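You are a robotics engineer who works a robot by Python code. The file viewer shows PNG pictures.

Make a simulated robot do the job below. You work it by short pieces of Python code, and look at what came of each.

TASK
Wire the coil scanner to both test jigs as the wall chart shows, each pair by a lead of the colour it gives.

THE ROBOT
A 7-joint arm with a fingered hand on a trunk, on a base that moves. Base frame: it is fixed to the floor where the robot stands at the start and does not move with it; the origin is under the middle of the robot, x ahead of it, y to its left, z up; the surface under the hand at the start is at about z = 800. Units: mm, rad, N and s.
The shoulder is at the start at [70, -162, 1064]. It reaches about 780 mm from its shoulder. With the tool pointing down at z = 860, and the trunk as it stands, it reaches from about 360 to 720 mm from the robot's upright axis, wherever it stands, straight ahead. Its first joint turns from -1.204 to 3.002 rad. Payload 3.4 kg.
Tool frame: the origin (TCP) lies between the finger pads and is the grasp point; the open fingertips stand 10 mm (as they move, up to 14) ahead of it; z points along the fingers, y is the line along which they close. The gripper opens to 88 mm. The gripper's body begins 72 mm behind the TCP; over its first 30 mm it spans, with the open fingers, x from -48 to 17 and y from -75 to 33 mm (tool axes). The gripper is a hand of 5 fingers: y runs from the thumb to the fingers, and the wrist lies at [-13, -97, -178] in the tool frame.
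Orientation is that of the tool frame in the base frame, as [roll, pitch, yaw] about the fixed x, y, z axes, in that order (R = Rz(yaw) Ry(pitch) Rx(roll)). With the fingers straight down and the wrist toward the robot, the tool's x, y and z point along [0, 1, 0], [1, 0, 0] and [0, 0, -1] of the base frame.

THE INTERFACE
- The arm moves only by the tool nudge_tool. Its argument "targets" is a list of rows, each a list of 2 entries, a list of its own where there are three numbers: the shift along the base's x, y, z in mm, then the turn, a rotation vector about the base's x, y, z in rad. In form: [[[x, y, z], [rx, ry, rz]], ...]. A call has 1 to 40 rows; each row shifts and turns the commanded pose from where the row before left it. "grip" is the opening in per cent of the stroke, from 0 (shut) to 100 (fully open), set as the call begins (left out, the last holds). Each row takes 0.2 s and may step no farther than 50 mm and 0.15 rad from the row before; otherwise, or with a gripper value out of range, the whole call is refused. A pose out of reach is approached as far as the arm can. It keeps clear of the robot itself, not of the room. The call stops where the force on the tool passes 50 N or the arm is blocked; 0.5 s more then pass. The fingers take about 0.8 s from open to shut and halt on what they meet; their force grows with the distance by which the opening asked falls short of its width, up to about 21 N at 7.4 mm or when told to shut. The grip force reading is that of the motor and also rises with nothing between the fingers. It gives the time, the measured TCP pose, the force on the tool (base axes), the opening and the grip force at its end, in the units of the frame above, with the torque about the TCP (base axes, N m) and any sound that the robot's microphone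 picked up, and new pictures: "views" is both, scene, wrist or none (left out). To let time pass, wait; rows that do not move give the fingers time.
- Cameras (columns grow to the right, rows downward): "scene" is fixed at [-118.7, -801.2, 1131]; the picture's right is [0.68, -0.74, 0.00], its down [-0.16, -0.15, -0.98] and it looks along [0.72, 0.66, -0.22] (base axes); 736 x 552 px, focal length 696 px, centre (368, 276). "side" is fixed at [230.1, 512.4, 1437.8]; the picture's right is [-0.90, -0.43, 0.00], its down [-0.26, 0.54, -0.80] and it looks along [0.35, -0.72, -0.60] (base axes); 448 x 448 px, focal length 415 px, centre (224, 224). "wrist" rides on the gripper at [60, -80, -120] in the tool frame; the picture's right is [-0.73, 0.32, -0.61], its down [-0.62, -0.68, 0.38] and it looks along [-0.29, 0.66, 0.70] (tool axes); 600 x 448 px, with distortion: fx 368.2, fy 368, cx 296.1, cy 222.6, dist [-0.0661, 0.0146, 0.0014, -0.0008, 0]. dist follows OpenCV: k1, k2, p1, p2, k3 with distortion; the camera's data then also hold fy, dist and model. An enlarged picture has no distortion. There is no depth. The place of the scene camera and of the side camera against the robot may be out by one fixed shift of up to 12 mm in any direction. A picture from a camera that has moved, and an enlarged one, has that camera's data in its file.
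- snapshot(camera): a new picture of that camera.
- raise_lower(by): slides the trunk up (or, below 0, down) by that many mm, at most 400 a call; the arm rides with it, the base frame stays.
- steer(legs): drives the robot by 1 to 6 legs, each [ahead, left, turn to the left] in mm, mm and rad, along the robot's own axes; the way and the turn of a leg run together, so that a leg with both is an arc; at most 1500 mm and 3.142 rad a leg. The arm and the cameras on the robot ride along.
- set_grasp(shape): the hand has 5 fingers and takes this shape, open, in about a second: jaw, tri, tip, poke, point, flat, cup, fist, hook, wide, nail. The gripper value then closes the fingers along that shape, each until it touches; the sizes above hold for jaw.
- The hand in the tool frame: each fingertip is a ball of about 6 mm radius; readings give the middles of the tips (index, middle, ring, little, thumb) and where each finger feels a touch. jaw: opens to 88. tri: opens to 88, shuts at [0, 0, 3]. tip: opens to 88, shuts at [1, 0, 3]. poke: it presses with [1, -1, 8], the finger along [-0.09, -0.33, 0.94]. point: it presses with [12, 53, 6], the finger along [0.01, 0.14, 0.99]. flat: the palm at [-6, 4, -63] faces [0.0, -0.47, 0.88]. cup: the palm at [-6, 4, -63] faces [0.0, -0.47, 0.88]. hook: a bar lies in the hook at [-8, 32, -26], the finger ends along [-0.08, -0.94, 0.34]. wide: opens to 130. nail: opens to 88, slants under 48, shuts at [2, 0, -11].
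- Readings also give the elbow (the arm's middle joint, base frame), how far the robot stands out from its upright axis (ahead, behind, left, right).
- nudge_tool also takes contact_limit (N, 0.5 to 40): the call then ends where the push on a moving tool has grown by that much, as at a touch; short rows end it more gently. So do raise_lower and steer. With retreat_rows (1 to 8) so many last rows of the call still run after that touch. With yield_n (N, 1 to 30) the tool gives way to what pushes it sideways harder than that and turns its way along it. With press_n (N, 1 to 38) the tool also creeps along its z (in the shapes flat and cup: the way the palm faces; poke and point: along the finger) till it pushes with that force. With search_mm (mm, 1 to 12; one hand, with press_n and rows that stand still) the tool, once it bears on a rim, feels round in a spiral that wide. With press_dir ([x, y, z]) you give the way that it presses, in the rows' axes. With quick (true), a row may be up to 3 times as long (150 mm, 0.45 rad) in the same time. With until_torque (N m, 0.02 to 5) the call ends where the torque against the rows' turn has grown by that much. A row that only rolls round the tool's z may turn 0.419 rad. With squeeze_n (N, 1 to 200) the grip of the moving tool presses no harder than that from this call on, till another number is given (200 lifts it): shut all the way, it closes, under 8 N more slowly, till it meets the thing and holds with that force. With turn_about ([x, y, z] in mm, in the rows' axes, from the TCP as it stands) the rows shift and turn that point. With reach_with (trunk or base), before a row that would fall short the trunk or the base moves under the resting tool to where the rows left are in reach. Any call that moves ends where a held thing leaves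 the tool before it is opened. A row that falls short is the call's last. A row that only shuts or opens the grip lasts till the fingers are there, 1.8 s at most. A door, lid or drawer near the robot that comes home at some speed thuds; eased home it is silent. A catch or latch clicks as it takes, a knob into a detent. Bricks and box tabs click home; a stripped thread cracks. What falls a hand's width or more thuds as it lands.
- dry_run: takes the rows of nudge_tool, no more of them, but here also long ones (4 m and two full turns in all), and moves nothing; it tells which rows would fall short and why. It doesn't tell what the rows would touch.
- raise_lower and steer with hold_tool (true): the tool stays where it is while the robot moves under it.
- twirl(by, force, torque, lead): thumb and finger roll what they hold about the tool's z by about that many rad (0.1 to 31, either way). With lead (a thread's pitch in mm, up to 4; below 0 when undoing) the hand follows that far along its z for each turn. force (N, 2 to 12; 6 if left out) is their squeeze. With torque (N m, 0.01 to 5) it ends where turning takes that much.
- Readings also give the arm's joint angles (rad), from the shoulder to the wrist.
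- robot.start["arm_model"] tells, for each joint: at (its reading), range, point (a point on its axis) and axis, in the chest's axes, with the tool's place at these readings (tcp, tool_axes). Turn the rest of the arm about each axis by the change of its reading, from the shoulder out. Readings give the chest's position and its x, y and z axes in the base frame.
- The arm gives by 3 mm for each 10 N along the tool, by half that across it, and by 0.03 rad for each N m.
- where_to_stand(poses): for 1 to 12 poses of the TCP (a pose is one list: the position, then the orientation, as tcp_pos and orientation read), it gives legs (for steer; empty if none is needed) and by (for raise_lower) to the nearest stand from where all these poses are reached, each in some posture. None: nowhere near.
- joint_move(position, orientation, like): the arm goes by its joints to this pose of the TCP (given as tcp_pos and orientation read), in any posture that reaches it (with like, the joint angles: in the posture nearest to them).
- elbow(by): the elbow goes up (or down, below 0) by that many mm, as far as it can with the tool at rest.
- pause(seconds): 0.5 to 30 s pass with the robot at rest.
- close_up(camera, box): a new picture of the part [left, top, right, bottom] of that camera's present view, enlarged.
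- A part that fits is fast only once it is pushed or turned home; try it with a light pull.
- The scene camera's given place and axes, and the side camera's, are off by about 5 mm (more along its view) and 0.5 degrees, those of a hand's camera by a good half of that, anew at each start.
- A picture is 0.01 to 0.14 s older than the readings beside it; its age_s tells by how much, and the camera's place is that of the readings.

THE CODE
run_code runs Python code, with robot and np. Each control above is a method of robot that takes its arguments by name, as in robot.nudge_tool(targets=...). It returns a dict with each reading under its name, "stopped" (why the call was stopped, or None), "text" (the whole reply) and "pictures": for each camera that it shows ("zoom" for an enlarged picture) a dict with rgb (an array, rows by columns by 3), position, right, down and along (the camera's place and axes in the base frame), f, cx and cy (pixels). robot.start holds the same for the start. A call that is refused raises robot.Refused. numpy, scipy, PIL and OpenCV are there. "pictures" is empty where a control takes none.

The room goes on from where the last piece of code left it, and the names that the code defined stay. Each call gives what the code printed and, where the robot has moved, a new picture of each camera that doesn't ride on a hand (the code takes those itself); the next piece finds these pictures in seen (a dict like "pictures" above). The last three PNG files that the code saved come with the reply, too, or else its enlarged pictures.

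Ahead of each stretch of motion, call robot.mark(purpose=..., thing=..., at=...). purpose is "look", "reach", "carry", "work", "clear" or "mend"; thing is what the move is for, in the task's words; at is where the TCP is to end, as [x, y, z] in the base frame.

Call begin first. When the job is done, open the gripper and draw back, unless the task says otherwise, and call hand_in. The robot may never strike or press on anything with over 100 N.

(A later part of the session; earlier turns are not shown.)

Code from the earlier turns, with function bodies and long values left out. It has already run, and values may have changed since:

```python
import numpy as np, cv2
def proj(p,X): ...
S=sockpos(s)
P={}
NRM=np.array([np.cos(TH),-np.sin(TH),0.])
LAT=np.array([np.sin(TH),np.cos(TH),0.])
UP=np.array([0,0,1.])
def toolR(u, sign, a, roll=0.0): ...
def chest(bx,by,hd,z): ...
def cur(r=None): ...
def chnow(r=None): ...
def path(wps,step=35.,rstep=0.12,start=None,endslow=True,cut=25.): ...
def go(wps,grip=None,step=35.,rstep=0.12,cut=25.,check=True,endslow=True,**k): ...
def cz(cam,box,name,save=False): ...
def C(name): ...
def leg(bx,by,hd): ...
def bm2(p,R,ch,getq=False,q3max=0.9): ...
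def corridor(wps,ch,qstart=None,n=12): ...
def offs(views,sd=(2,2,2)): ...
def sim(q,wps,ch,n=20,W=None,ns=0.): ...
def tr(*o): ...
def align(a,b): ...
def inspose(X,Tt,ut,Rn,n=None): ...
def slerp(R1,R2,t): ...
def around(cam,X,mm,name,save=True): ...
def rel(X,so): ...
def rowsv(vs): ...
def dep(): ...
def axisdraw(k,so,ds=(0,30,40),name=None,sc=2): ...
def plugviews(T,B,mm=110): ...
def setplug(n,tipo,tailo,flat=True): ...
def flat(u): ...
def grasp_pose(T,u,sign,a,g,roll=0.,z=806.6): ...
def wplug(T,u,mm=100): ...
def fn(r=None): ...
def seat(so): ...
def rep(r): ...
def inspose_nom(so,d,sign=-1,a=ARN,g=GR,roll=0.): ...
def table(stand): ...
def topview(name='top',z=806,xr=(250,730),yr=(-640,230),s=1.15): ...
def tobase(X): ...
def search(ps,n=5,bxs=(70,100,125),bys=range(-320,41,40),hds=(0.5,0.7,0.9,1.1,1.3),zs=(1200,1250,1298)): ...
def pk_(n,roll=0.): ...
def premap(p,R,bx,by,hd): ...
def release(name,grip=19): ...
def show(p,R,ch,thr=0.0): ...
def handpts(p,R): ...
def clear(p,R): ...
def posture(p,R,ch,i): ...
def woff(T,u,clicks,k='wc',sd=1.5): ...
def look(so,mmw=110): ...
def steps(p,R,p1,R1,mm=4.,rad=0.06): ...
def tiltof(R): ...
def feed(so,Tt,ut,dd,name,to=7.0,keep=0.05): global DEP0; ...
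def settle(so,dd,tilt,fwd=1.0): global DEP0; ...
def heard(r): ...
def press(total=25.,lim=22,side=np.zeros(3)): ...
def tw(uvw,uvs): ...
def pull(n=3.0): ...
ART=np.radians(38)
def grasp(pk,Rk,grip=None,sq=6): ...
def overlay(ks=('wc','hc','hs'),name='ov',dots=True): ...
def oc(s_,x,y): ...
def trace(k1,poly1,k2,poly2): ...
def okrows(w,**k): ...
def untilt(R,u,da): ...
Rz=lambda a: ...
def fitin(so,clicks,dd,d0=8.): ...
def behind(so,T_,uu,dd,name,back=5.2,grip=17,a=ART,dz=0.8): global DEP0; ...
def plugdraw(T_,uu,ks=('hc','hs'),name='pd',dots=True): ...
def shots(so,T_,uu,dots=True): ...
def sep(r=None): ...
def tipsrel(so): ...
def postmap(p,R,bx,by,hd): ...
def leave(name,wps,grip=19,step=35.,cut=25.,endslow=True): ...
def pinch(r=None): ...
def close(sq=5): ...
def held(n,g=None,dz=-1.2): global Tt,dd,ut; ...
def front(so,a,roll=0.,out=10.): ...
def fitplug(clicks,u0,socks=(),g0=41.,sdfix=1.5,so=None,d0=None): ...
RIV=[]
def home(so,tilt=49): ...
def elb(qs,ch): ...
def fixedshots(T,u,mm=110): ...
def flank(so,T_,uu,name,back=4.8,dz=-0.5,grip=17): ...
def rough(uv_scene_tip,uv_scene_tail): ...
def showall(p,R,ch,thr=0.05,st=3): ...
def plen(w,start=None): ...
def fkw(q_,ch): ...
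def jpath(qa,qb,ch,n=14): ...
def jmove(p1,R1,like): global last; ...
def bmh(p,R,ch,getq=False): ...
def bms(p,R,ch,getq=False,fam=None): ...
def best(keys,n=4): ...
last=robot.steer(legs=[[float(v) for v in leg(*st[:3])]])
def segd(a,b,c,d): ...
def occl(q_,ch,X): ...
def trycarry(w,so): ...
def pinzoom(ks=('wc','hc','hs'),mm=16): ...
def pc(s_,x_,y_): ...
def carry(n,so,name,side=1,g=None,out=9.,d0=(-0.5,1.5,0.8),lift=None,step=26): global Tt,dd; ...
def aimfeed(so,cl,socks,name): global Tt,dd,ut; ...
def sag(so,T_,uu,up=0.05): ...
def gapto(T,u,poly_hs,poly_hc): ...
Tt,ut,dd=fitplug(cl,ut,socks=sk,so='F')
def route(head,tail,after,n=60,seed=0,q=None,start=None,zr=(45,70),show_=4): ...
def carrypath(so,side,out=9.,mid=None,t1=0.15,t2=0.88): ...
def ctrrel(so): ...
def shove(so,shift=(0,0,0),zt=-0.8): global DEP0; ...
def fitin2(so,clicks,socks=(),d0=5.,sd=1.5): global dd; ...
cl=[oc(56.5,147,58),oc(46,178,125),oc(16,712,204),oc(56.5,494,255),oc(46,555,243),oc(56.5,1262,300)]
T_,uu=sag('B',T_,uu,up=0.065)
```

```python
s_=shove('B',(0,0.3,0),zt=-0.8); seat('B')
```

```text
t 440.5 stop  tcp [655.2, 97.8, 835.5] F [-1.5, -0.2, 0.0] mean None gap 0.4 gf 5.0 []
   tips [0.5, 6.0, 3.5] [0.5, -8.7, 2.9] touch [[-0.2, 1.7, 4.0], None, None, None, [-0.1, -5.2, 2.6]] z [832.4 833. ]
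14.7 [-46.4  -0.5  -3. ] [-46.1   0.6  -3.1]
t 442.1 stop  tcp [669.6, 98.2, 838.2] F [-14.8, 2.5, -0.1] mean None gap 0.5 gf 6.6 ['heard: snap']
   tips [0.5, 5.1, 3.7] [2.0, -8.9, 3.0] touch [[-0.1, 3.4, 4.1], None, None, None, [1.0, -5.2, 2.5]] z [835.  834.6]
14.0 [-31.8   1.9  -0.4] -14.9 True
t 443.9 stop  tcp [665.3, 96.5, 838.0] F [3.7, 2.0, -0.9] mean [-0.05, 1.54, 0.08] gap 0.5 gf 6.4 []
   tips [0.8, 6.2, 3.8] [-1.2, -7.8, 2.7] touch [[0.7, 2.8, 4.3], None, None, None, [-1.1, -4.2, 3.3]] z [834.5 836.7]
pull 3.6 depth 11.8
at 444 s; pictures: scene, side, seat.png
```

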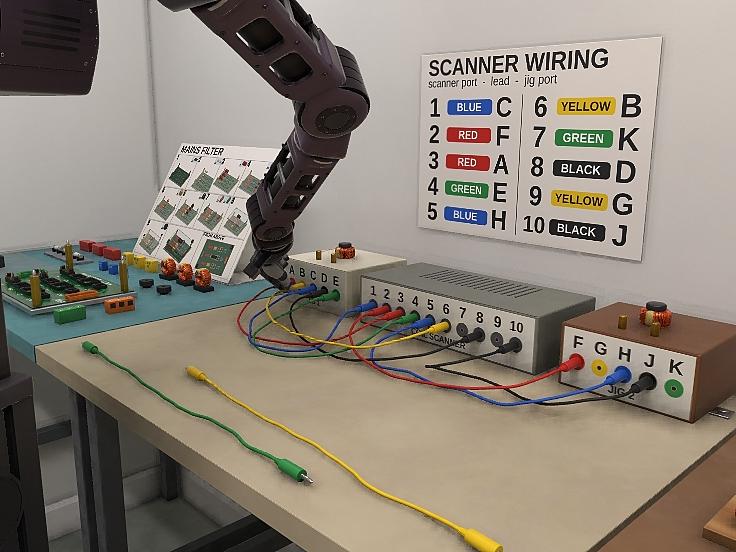

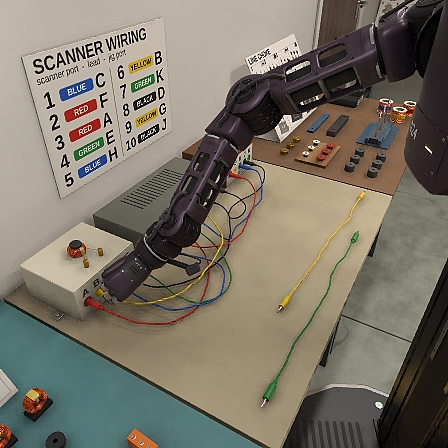

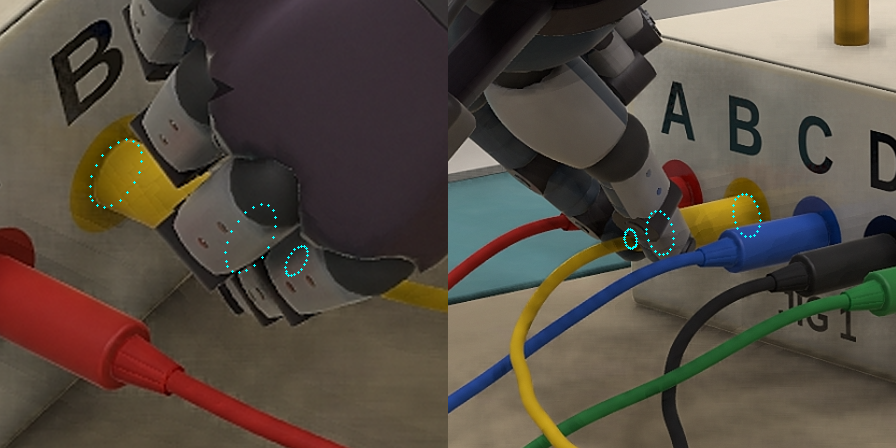

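```python
import inspect
A_,B_=rough((186,369),(207,380)); print(A_,B_); plugviews(A_,B_,100)
```

```text
[366.54  -43.286 806.5  ] [362.202 -96.242 806.5  ]
hc [[306.0, 247.0], [443.0, 318.0]]
hs [[191.0, 283.0], [260.0, 174.0]]
at 444 s; pictures: hc.png, hs.png
```

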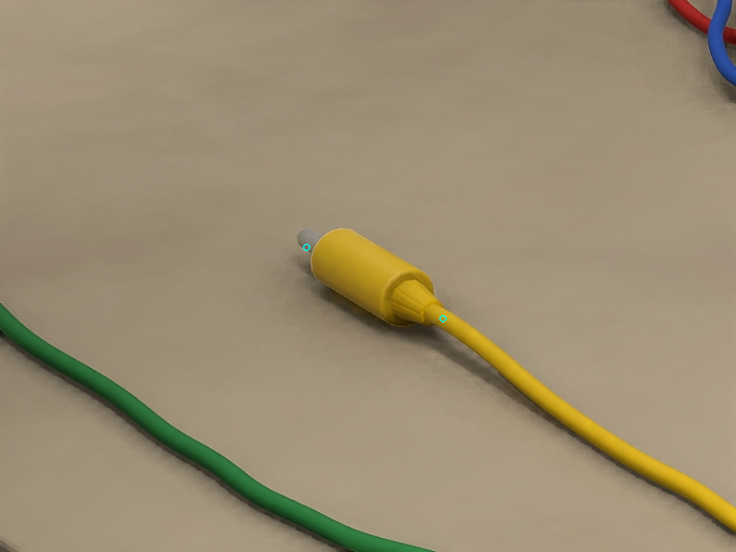

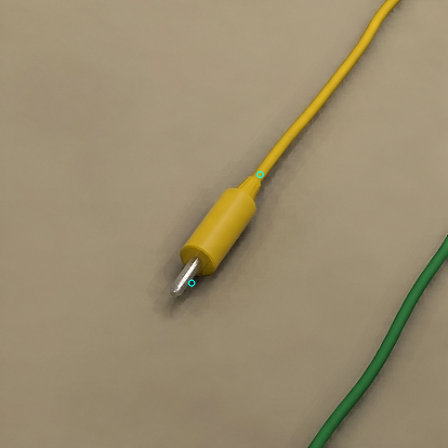

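```python
T,u=setplug('Y2L',[('hc',(304,236)),('hs',(175,294))],[('hc',(436,313)),('hs',(257,180))]); u=flat(u); print(T,u)
```

```text
Y2L [369.8 -37.2 806.2] [0.3 0.3] [362.4 -93.5 806.6] [0.3 0.3] len 56.7
[369.758 -37.189 806.231] [0.13  0.992 0.   ]
at 444 s; pictures: none, as the robot has not moved
```

```python
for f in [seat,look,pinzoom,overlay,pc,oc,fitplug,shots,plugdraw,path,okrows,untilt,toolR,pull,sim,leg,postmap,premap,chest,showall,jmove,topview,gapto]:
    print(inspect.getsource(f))
print({k:v.round(1).tolist() for k,v in S.items()}); print(NRM,LAT,RIV,ART)
print(last['joint angles'],cur())
```

```text
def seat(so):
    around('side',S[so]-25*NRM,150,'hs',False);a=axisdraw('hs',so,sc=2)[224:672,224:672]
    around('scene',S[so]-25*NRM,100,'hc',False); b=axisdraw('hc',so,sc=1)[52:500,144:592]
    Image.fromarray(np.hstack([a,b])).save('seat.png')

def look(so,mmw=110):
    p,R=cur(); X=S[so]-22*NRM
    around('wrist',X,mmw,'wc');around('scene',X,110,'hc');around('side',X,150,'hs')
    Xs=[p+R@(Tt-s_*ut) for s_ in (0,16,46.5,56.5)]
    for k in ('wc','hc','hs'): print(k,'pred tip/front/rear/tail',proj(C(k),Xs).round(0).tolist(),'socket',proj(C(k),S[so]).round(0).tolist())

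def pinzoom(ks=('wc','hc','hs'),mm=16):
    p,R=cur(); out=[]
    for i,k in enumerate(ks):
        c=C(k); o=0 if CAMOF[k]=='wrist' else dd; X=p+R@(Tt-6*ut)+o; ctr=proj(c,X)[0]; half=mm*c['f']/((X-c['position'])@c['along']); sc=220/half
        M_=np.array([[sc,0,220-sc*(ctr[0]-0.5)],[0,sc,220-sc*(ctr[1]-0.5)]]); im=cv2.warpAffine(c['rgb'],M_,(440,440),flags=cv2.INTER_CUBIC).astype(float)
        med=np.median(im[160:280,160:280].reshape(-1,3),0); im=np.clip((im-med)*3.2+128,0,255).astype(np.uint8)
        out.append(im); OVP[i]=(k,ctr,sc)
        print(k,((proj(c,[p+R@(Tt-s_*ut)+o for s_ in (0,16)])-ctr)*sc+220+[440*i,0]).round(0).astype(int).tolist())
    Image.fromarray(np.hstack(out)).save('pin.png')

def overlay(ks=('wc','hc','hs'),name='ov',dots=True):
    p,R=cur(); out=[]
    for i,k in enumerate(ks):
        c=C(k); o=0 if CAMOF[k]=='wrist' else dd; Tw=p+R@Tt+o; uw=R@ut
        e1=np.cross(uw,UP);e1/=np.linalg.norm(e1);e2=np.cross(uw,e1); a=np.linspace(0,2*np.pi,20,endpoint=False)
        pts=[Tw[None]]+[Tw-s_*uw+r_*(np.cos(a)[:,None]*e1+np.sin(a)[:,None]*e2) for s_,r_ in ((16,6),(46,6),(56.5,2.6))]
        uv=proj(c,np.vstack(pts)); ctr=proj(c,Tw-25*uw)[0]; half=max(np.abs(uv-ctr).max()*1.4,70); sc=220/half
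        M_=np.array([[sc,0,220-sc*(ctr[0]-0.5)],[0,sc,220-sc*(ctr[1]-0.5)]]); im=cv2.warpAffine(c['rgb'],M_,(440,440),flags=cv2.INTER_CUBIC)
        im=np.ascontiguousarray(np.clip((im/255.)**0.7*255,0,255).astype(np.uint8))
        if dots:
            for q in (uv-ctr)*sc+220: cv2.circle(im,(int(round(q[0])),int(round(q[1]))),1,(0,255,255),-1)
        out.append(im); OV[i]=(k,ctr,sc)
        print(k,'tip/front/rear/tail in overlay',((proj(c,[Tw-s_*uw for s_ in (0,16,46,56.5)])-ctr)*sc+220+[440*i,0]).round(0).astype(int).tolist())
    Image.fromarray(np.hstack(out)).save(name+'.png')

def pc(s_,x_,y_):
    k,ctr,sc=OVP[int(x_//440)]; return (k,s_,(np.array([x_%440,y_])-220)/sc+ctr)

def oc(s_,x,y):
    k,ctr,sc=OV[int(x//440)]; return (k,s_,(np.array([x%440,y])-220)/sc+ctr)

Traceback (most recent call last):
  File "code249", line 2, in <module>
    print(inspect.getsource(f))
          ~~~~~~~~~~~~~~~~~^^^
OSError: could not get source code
at 444 s; pictures: none, as the robot has not moved
```

```python
print({k:v.round(1).tolist() for k,v in S.items()}); print(NRM,LAT,RIV,ART)
print(last['joint angles'],cur())
```

```text
{'A': [703.5, 125.7, 836.3], 'B': [701.6, 95.8, 836.3], 'C': [699.6, 65.9, 836.3], 'D': [697.6, 35.9, 836.3], 'E': [695.7, 6.0, 836.3], '1': [689.8, -83.8, 836.3], '2': [687.8, -113.7, 836.3], '3': [685.8, -143.6, 836.3], '4': [683.9, -173.6, 836.3], '5': [681.9, -203.5, 836.3], '6': [679.9, -233.5, 836.3], '7': [678.0, -263.4, 836.3], '8': [676.0, -293.3, 836.3], '9': [674.0, -323.3, 836.3], '10': [672.0, -353.2, 836.3], 'F': [666.1, -443.0, 836.3], 'G': [664.2, -472.9, 836.3], 'H': [662.2, -502.8, 836.3], 'J': [660.2, -532.8, 836.3], 'K': [658.3, -562.7, 836.3]}
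[ 0.998 -0.066  0.   ] [0.066 0.998 0.   ] [array([-21.959,   0.431, -96.485]), array([  2.355,   1.23 , -97.762])] 0.6632251157578453
[1.133, 0.272, -2.049, 1.1, -0.035, -0.445, 0.887] (array([665.3,  96.5, 838. ]), array([[-0.783,  0.065,  0.619],
       [ 0.048,  0.998, -0.044],
       [-0.62 , -0.005, -0.784]]))
at 444 s; pictures: none, as the robot has not moved
```

```python
pk,Rk=grasp_pose(T,u,-1,ART,41,0,807.3); pk=pk+np.cross(u,UP)*1.0
print(pk,bms(pk,Rk,chnow(),True))
p,R=cur(); pi_,Ri=inspose_nom('9',-10,a=ART,g=41)
head=[(p-NRM*6+UP*16,R),(p-NRM*42+UP*42-LAT*4,R)]; tail=[(pk+[8,-4,40],slerp(R,untilt(Rk,u,0.08),0.97)),(pk+[0,0,3.5],Rk)]
h_=pi_-pk; h_[2]=0; h_/=np.linalg.norm(h_)
w3=[(pk+[0,0,14],Rk),(pk+h_*20+UP*48,slerp(Rk,Ri,0.15)),(pi_-NRM*50+UP*22+LAT*8,slerp(Rk,Ri,0.88)),(pi_,Ri)]
o=route(head,tail,w3); w=o[0][1]; print([a[0].round(0).tolist() for a in w]); print(elb(o[0][2],chnow())[::8].round(0))
```

```text
[365.297 -79.659 809.787] (np.float64(0.47588654828580523), array([ 0.214,  0.849, -1.053,  1.753,  1.658, -0.919, -2.526]))
16.9 11.6 529 0.13 [ 1.05  0.81 -2.25  1.77 -0.54  0.35  0.05] [ 0.28  1.29 -1.19  1.46  0.68  0.25 -0.45] True
16.9 11.7 523 0.19 [ 1.01  0.83 -2.19  1.77 -0.66  0.37  0.15] [ 0.22  1.28 -1.11  1.46  0.59  0.24 -0.38] True
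16.9 11.6 532 0.13 [ 1.06  0.8  -2.26  1.77 -0.52  0.35  0.04] [ 0.29  1.29 -1.2   1.46  0.7   0.25 -0.46] True
17.0 11.5 543 0.13 [ 1.05  0.81 -2.26  1.77 -0.53  0.35  0.05] [ 0.28  1.29 -1.2   1.46  0.69  0.25 -0.45] True
[[659.0, 97.0, 854.0], [623.0, 95.0, 880.0], [534.0, -6.0, 892.0], [373.0, -84.0, 850.0], [365.0, -80.0, 813.0]]
[[ 497. -179. 1158.]
 [ 505. -187. 1172.]
 [ 514. -201. 1189.]
 [ 525. -295. 1252.]
 [ 501. -341. 1212.]
 [ 481. -348. 1169.]
 [ 484. -350. 1178.]
 [ 471. -391. 1202.]
 [ 366. -497. 1229.]
 [ 374. -481. 1196.]]
at 444 s; pictures: scene, side
```

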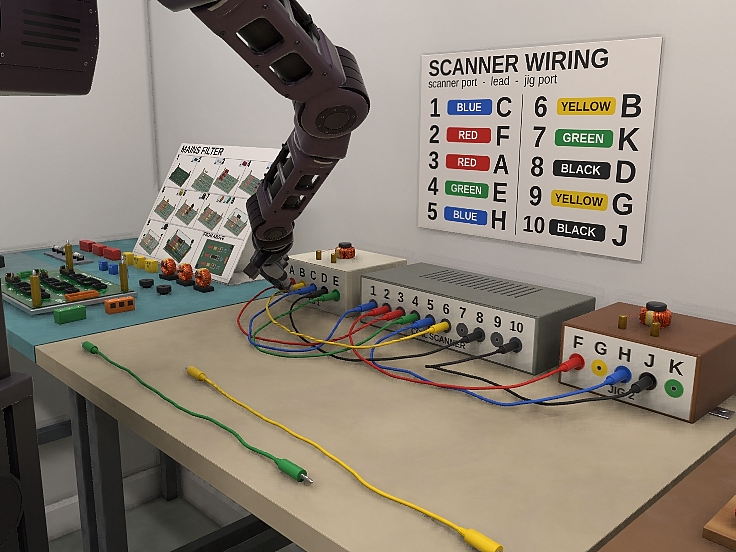

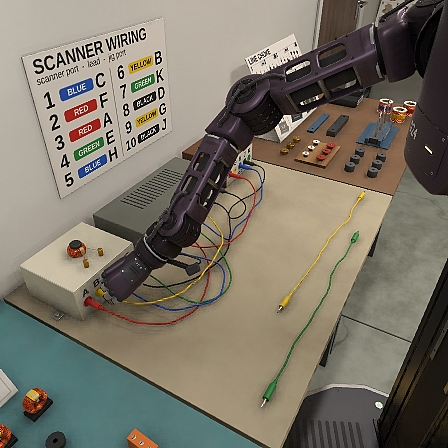

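```python
w=o[1][1]
p,R=release('yellow plug in B',grip=18)
w[0]=(p-NRM*6+UP*16,R)
robot.mark(purpose='reach',thing='yellow lead, plug for port 9',at=pk.round(1).tolist())
r=go(w,step=38); rep(r); print(r['joint angles'])
seat('B'); wplug(T,u); fixedshots(T,u)
```

```text
t 445.2 stop  tcp [663.8, 96.1, 837.5] F [0.6, -0.1, -0.5] mean [1.53, 0.63, 0.38] gap 18.5 gf 0.1 []
   tips [-0.8, 12.9, 3.4] [0.7, -15.6, 2.2] touch None z [835.3 835.4]
go 17 rows; err [-0.2  1.3  0. ] [-0.     0.001 -0.001]  t 449.7 stop None tcp [365.1, -78.4, 813.3] F [-0.3, -0.1, 0.1] gap 18.2 gf 0.0
t 449.7 stop  tcp [365.1, -78.4, 813.3] F [-0.3, -0.1, 0.1] mean None gap 18.2 gf 0.0 []
   tips [-0.8, 12.9, 3.4] [0.1, -14.5, 2.3] touch None z [811.1 811.4]
[1.028, 0.813, -2.213, 1.766, -0.618, 0.363, 0.126]
[[335.0, 308.0], [317.0, 261.0], [277.0, 155.0], [261.0, 113.0]]
at 450 s; pictures: scene, side, seat.png, wc.png, fx.png
```

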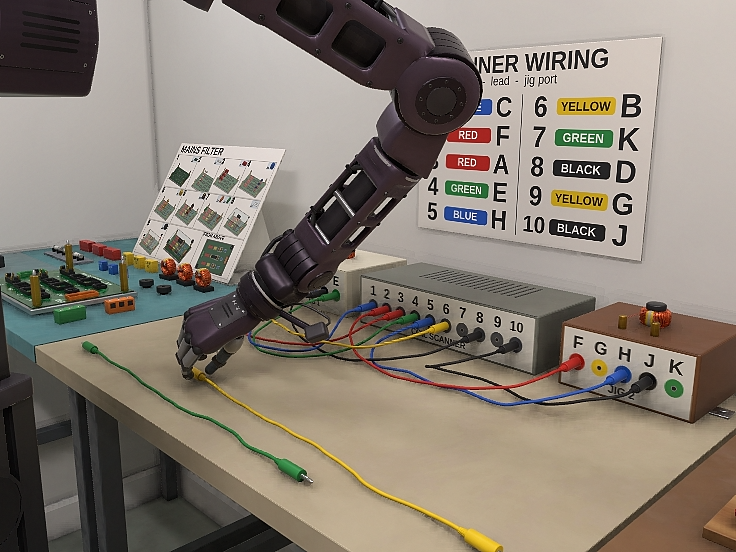

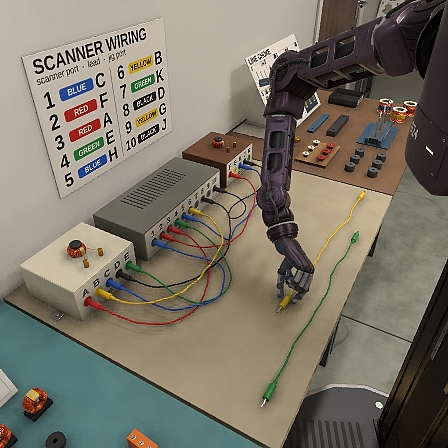

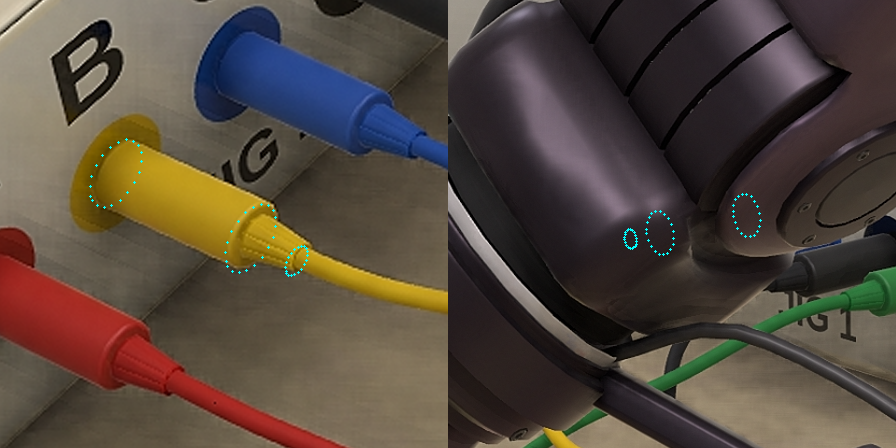

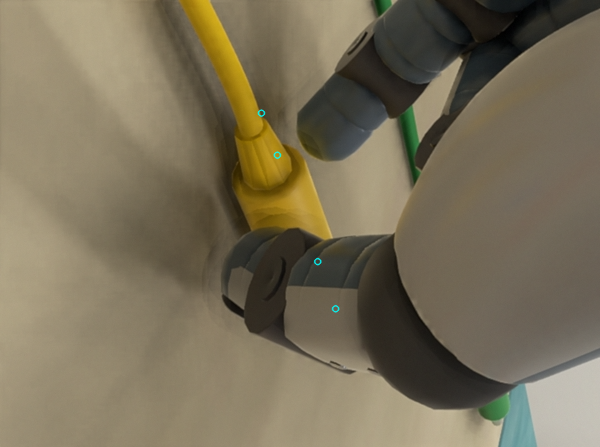

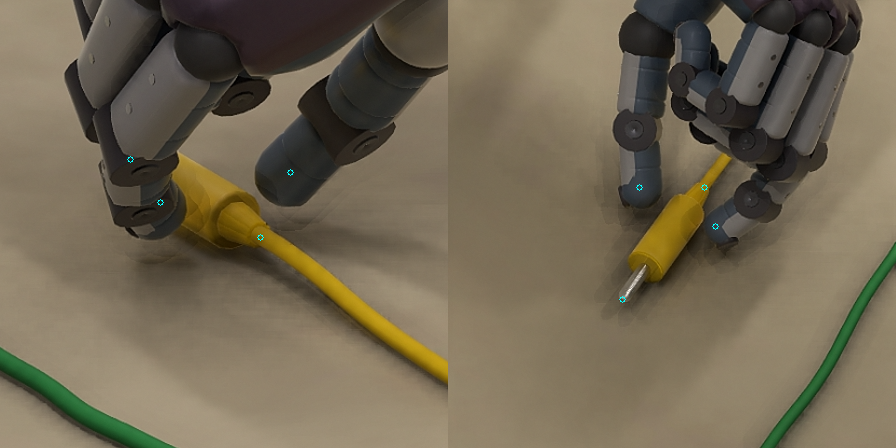

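```python
ok=close(6)
if ok: carry('Y2L','9','yellow plug to port 9',side=0.4,out=10,d0=tuple(dd*0+np.array([-0.5,1.5,0.8])))
```

```text
t 450.8 stop  tcp [366.0, -78.9, 808.8] F [-0.4, -0.2, 1.8] mean [0.28, -0.27, 1.38] gap 17.3 gf 5.4 []
   tips [0.6, 11.1, 3.0] [0.7, -10.7, 1.9] touch [[1.6, 9.3, 7.3], None, None, None, [1.8, -9.1, 5.7]] z [806.1 806.9]
t 452.4 stop  tcp [365.8, -79.0, 808.6] F [-0.4, 0.6, 3.4] mean [0.18, 0.22, 3.74] gap 14.5 gf 6.0 []
   tips [0.5, 9.8, 2.4] [-0.4, -9.8, 0.9] touch [[2.3, 8.7, 5.8], None, None, None, [-0.2, -5.0, 1.6]] z [806.4 808.1]
grasp ok True sep 19.6
g 41.0 [-31.7   0.3  27.6] [-0.788  0.001  0.615]
True end [ 0.31  1.3  -1.22  1.46  0.68  0.26 -0.43] marg 0.32 elbow [ 375. -481. 1197.] min z 1162.0 sight [42, 168]
go 19 rows; err [-0.4 -0.2 -1.5] [ 0.001  0.002 -0.004]  t 456.7 stop None tcp [622.2, -321.8, 838.2] F [-0.1, 0.7, 0.1] gap 12.5 gf 2.9
t 456.7 stop  tcp [622.2, -321.8, 838.2] F [-0.1, 0.7, 0.1] mean None gap 12.5 gf 2.9 []
   tips [1.2, 10.4, 3.0] [-0.5, -11.1, 2.1] touch [[1.7, 6.1, 2.5], None, None, None, [0.1, -6.0, 3.1]] z [835.1 836.8]
[0.258, 1.288, -1.157, 1.464, 0.641, 0.236, -0.41] 21.5
wc pred tip/front/rear/tail [[298.0, 260.0], [281.0, 215.0], [243.0, 111.0], [228.0, 71.0]] socket [[321.0, 279.0]]
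hc pred tip/front/rear/tail [[414.0, 281.0], [368.0, 298.0], [275.0, 330.0], [244.0, 341.0]] socket [[436.0, 258.0]]
hs pred tip/front/rear/tail [[202.0, 222.0], [235.0, 232.0], [299.0, 252.0], [321.0, 259.0]] socket [[179.0, 212.0]]
wc [[236, 263], [192, 144]]
hc [[710, 203], [576, 249]]
hs [[1029, 198], [1218, 257]]
wc tip/front/rear/tail in overlay [[253, 309], [233, 254], [187, 130], [168, 78]]
hc tip/front/rear/tail in overlay [[768, 182], [699, 206], [566, 253], [518, 270]]
hs tip/front/rear/tail in overlay [[983, 183], [1058, 207], [1200, 252], [1250, 267]]
at 457 s; pictures: scene, side, hs.png, pin.png, ov.png
```

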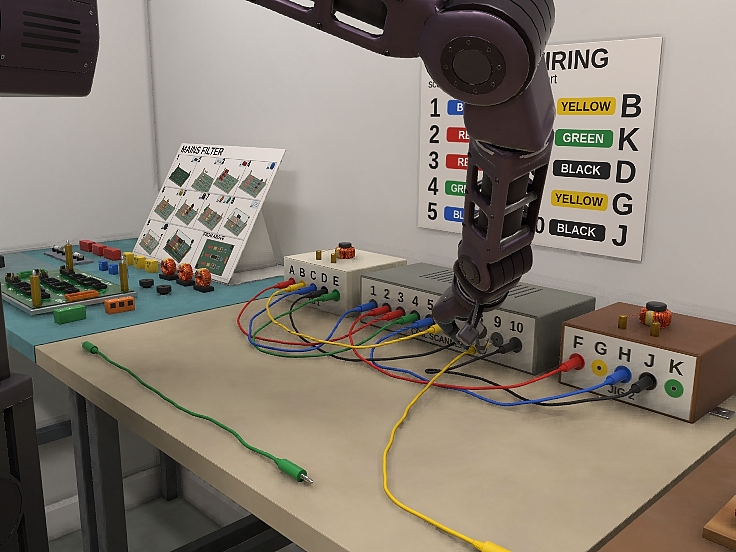

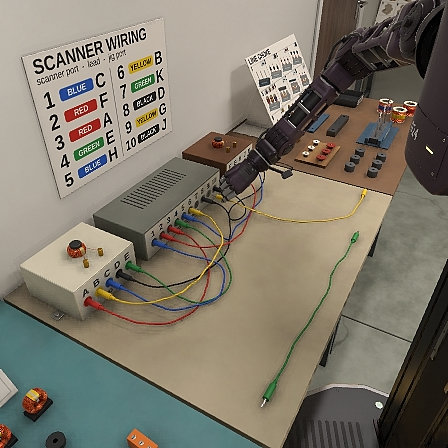

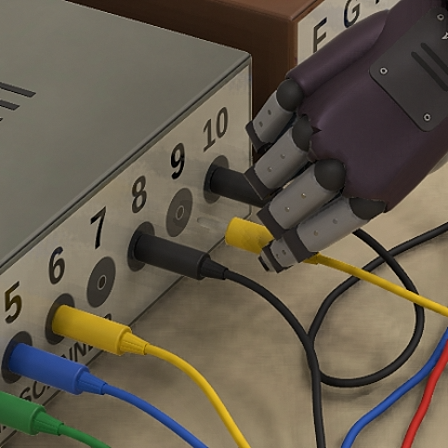

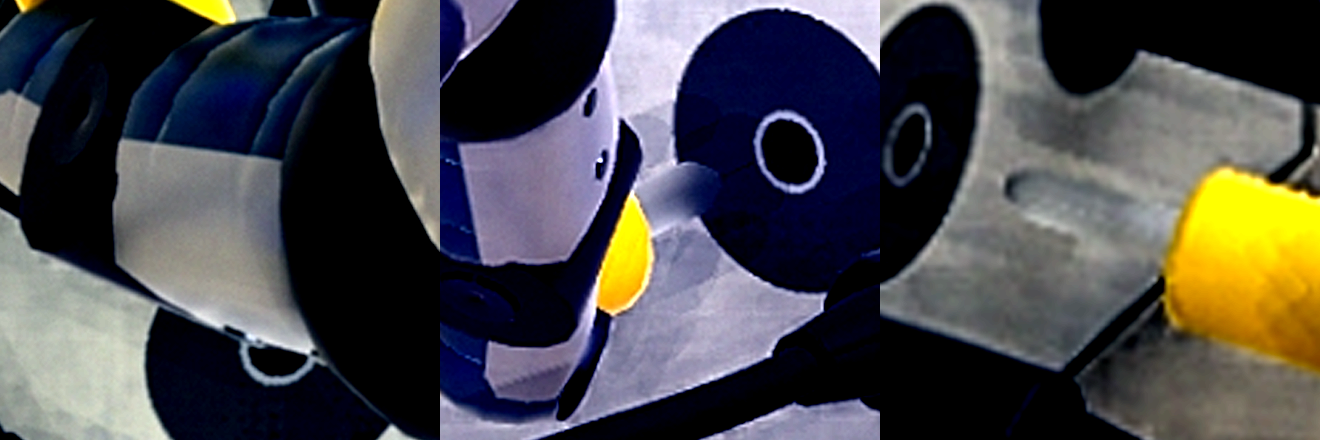

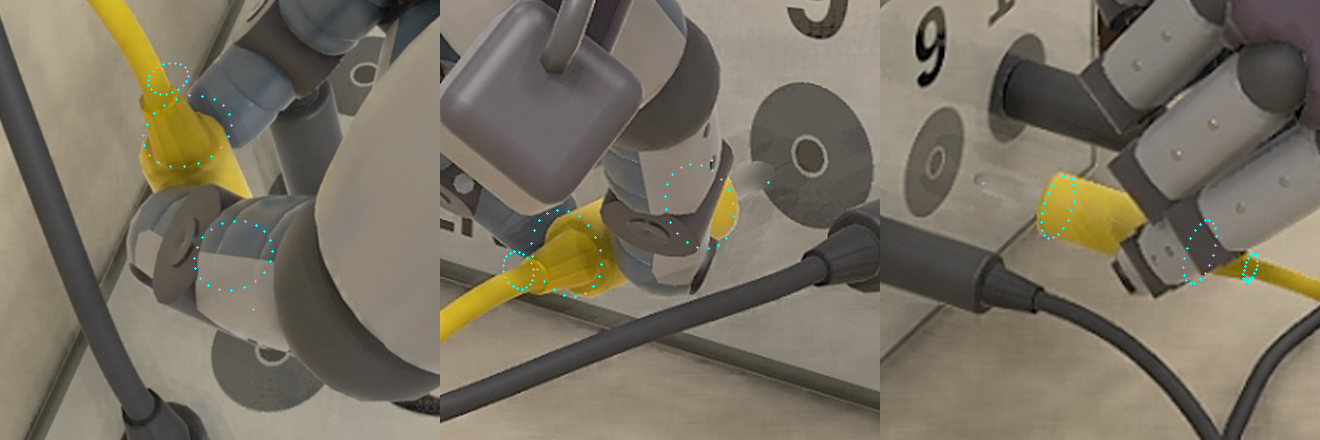

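```python
p,R=cur(); print(proj(C('hs'),[p+R@v+dd for v in RIV]).round(0))
cl=[pc(0,716,178),pc(0,1008,185),oc(56.5,160,96),oc(46,183,147),oc(56.5,533,272),oc(46,578,258),oc(16,1054,206),('hs','r0',np.array([384,71.])),('hs','r1',np.array([427,117.]))]
Tt_,ut_,dd_=fitplug(cl,ut,socks=[('wc','9',pc(0,277,359)[2])],so='9'); print(rel(p+R@Tt_+dd_,'9'))
```

```text
[[386.  74.]
 [430. 120.]]
tip [-32.1  -0.1  28.9] axis [-0.806  0.032  0.591] g 41.8 pinch off axis [0.  1.4 1.2] off [-0.2  2.6  0.8] res [-0.2  0.7  0.1 -0.3 -0.2  0.7 -0.5 -0.2 -0.8  0.6 -0.3 -2.  -0.9 -1.3  0.1  2.   0.7  2.1  0.1 -3.7]
tip rel. hole (in, left, up) [-9.05  0.26 -0.38] sd [0.38 0.35 0.31] axis left/up 0.028 0.028 sd [0.007 0.008]
[-9.05  0.26 -0.38]
at 457 s; pictures: none, as the robot has not moved
```

```python
aimfeed('9',cl,[('wc','9',pc(0,277,359)[2])],'yellow plug into port 9')
```

```text
tip [-32.1  -0.1  28.9] axis [-0.806  0.032  0.591] g 41.8 pinch off axis [0.  1.4 1.2] off [-0.2  2.6  0.8] res [-0.2  0.7  0.1 -0.3 -0.2  0.7 -0.5 -0.2 -0.8  0.6 -0.3 -2.  -0.9 -1.3  0.1  2.   0.7  2.1  0.1 -3.7]
tip rel. hole (in, left, up) [-9.05  0.26 -0.38] sd [0.38 0.35 0.31] axis left/up 0.028 0.028 sd [0.007 0.008]
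t 458.6 stop  tcp [638.6, -321.5, 840.3] F [-2.2, 0.0, -0.2] mean None gap 12.8 gf 3.7 []
   tips [1.2, 10.4, 3.0] [0.4, -10.8, 2.6] touch [[1.4, 5.8, 3.1], None, None, None, [2.7, -5.7, 2.8]] z [837.2 838. ]
depth 7.3
[-34.8   1.7   2.1]
wc [[277, 336], [246, 273], [176, 130], [146, 70]]
hc [[802, 159], [722, 194], [565, 260], [509, 285]]
hs [[945, 164], [1033, 196], [1201, 256], [1261, 278]]
at 459 s; pictures: scene, side, pd.png
```

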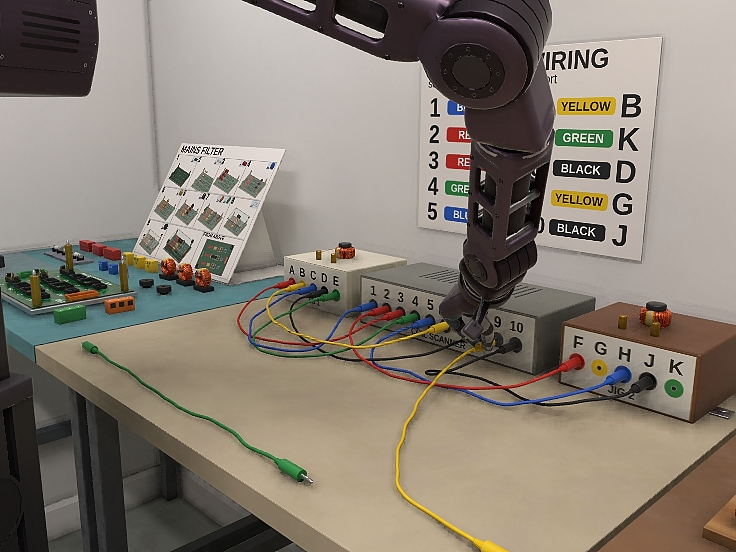

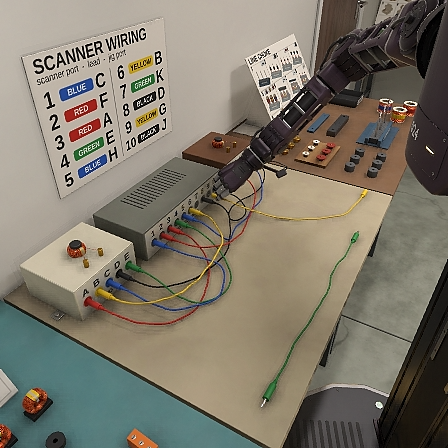

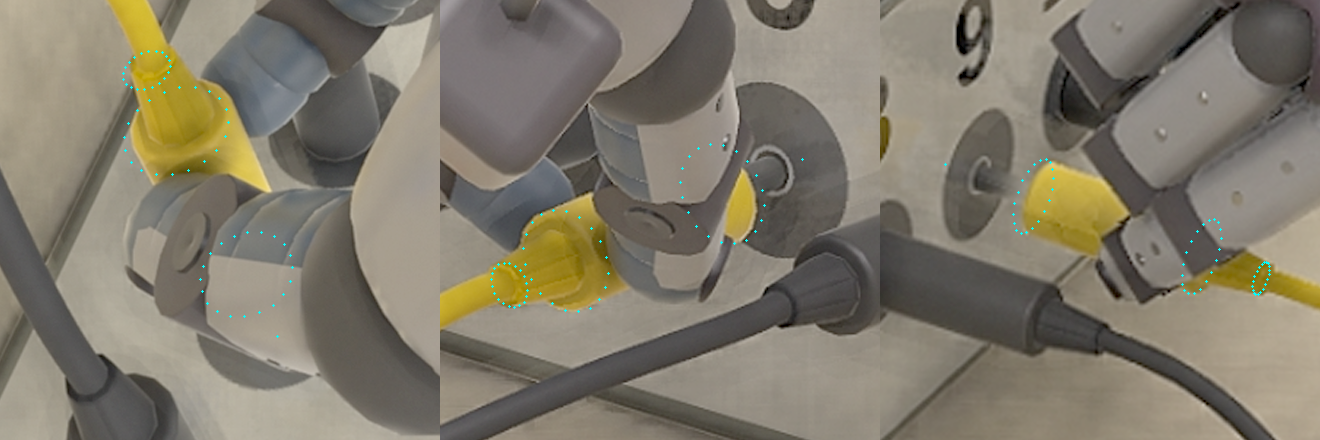

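```python
cl=[oc(56.5,152,62),oc(46,181,127),oc(56.5,503,286),oc(46,562,261),oc(16,1044,203),oc(56.5,1270,282)]
T_,uu=fitin2('9',cl); T_,uu=sag('9',T_,uu,up=0.065)
assert 3<rel(T_,'9')[0]<7
flank('9',T_,uu,'yellow plug into port 9',grip=16,back=5.2,dz=-0.6); shots('9',T_,uu); print(ctrrel('9'))
```

```text
depth, left, up [4.538 0.005 0.045] dd [-0.2  2.5 -0.1] res [-0.2  1.   0.1 -1.1  0.1  0.1 -1.   0.3 -0.6 -1.4 -0.1 -0.9  0.   0.2  0.  -0.  -0.6] boot [-45.42  -0.23  -2.04]
t 460.2 stop  tcp [625.5, -321.3, 834.8] F [0.3, 1.0, -0.1] mean None gap 12.8 gf 0.0 []
   tips [1.1, 10.6, 3.0] [-0.9, -11.7, 2.4] touch None z [831.8 833.4]
err [-0.4  1.1 -0.7] tips [-47.3   0.7  -3.8] want [-46.57  -0.14  -3.63]
wc [[273, 338], [244, 274], [179, 129], [152, 70]]
hc [[802, 154], [722, 191], [565, 264], [509, 290]]
hs [[945, 162], [1033, 195], [1201, 258], [1261, 280]]
[-47.    1.   -4.5]
at 460 s; pictures: scene, side, pd.png
```

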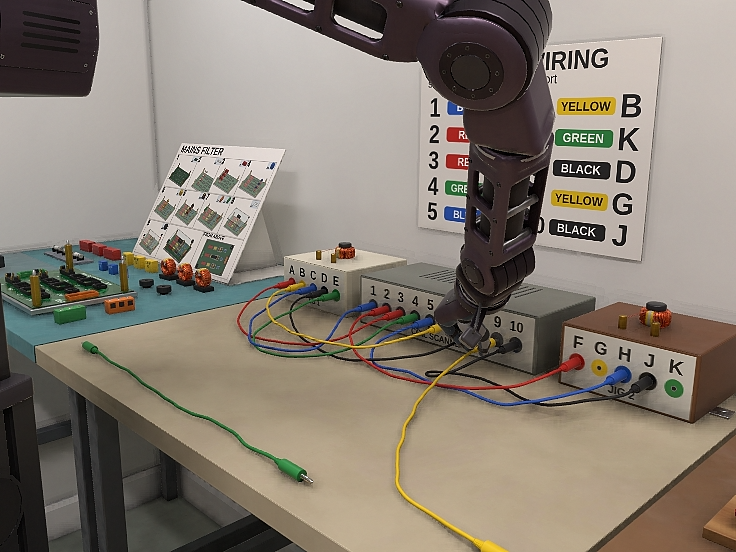

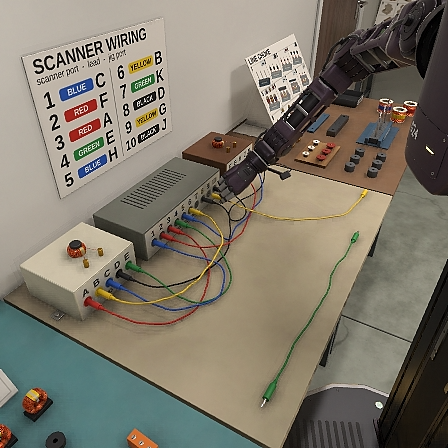

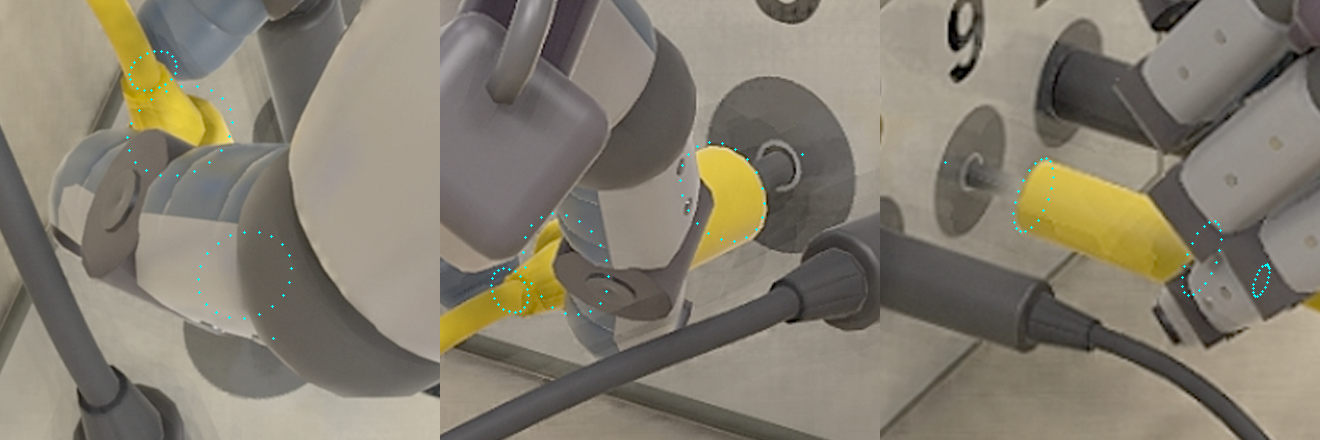

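```python
s_=shove('9',(0.3,-0.6,0.1),zt=-0.8); seat('9')
```

```text
t 461.7 stop  tcp [627.7, -322.5, 835.6] F [-0.1, 0.4, 0.2] mean None gap 6.4 gf 6.9 []
   tips [0.6, 6.1, 3.1] [-0.3, -9.0, 2.1] touch [[0.5, 2.9, 3.5], None, None, None, [-0.4, -4.0, 2.0]] z [832.8 834.1]
15.1 [-45.2  -1.2  -3. ] [-44.8  -0.1  -3.7]
t 463.3 stop  tcp [641.6, -322.4, 837.4] F [-14.2, 4.1, 1.1] mean None gap 6.5 gf 6.6 ['heard: snap']
   tips [1.8, 6.5, 3.0] [1.9, -8.2, 2.0] touch [[-0.3, 3.6, 4.0], None, None, None, [0.8, -3.9, 1.9]] z [833.9 834.7]
14.7 [-30.9   1.   -1.9] -14.4 True
t 465.1 stop  tcp [638.9, -322.6, 837.1] F [3.2, 1.0, -0.2] mean [1.23, 1.03, -0.53] gap 6.4 gf 7.1 []
   tips [1.4, 5.8, 2.8] [0.1, -8.3, 1.2] touch [[0.1, 2.9, 3.6], None, None, None, [-1.1, -2.9, 2.5]] z [834.  836.1]
pull 3.1 depth 13.3
at 465 s; pictures: scene, side, seat.png
```

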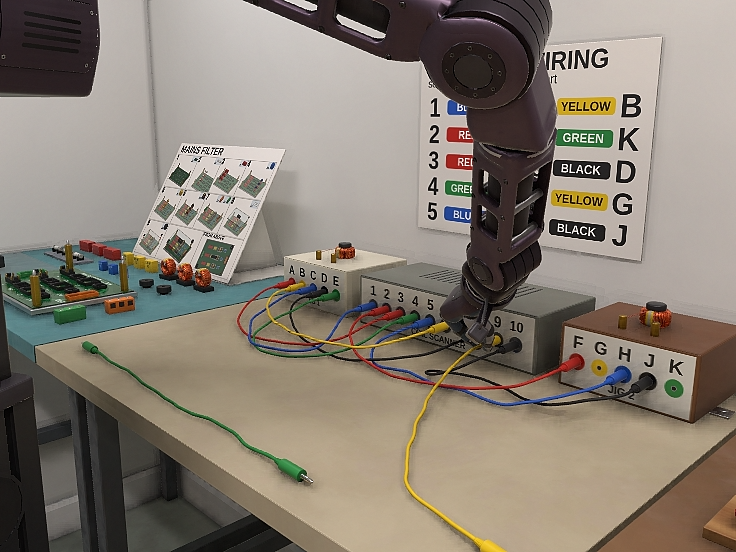

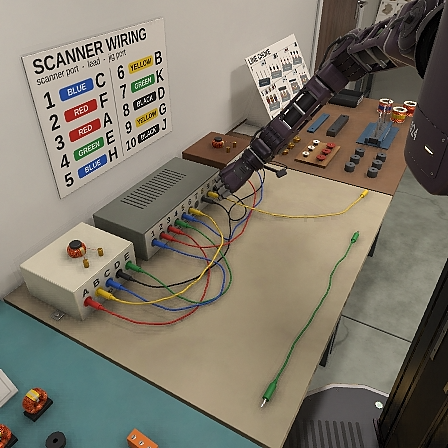

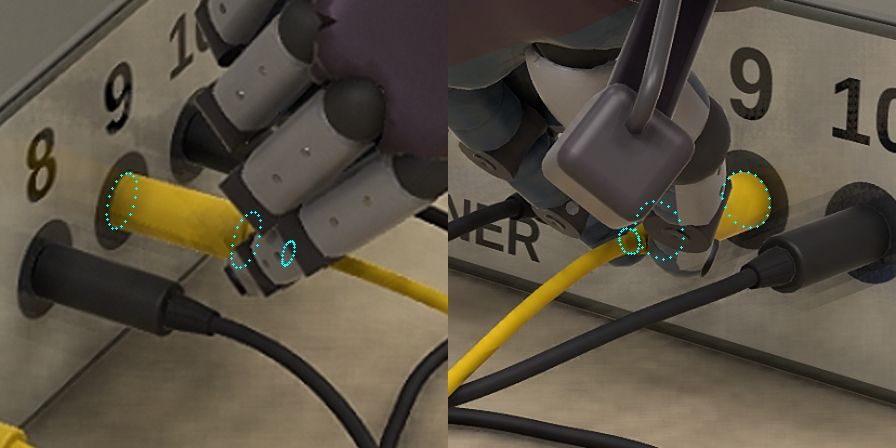

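```python
A_,B_=rough((83,343),(98,352)); print(A_,B_); plugviews(A_,B_,110)
```

```text
[325.414 158.484 806.5  ] [320.922 104.73  806.5  ]
hc [[326.0, 253.0], [423.0, 312.0]]
hs [[180.0, 312.0], [272.0, 144.0]]
at 465 s; pictures: hc.png, hs.png
```

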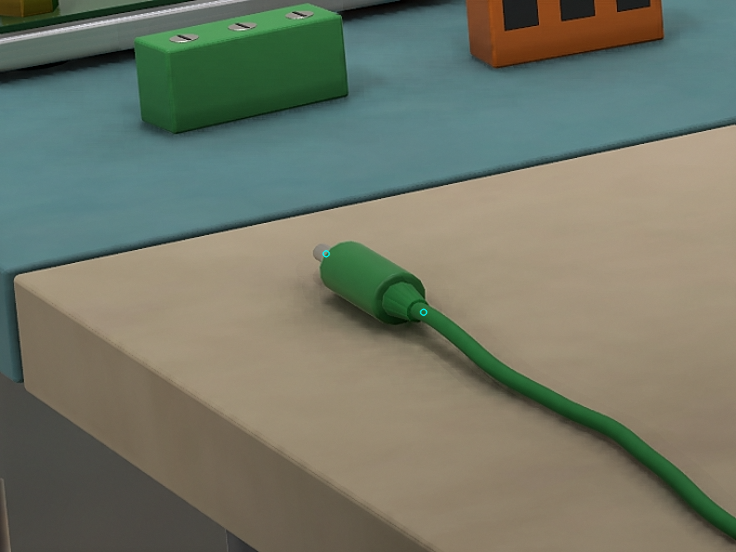

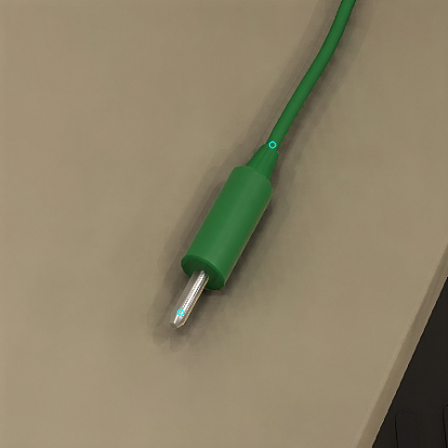

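```python
T,u=setplug('G2L',[('hc',(320,250)),('hs',(175,325))],[('hc',(419,309)),('hs',(271,147))]); u=flat(u); print(T,u)
A_,B_=rough((312,483),(277,461)); print(A_,B_); plugviews(A_,B_,100)
```

```text
G2L [325.5 162.  806.3] [0.2 0.2] [320.7 105.9 807. ] [0.1 0.1] len 56.3
[325.546 162.008 806.344] [0.085 0.996 0.   ]
[ 277.667 -378.029  806.5  ] [ 283.263 -323.082  806.5  ]
hc [[488.0, 351.0], [261.0, 208.0]]
hs [[248.0, 187.0], [203.0, 264.0]]
at 465 s; pictures: hc.png, hs.png
```

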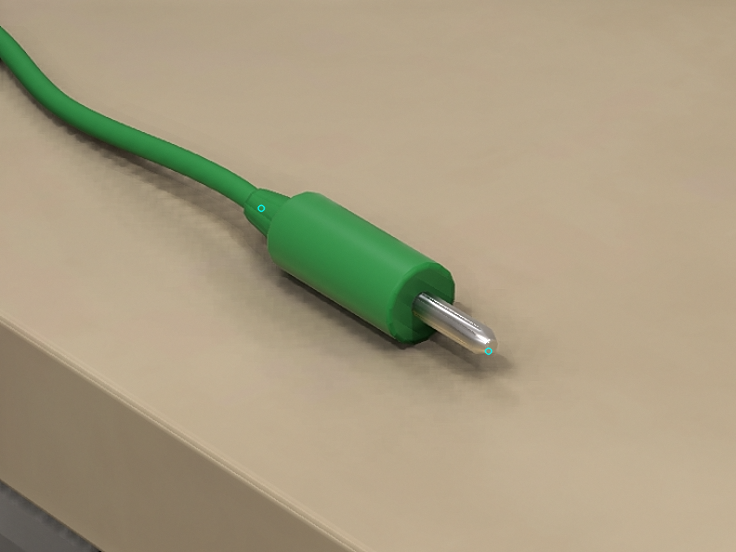

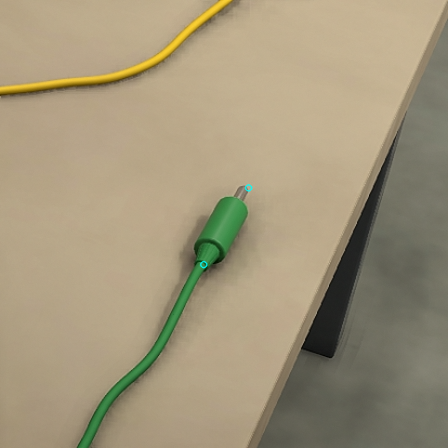

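```python
Tg,ug=setplug('G2R',[('hc',(491,345)),('hs',(244,187))],[('hc',(255,201)),('hs',(203,263))])
print(P.get('Y2R'))
A_,B_=rough((510,560),(477,544)); print(A_,B_)
around('side',(A_+B_)/2,110,'hs'); cz('scene',[440,482,533,552],'hc',True)
```

```text
G2R [ 279.  -377.3  806.6] [0.1 0.1] [ 283.2 -322.2  807.5] [0.2 0.2] len 55.3
(array([ 312., -578.,  806.]), array([ 316., -521.,  806.]))
[ 300.876 -569.306  806.5  ] [ 301.039 -539.831  806.5  ]
at 465 s; pictures: hs.png, hc.png
```

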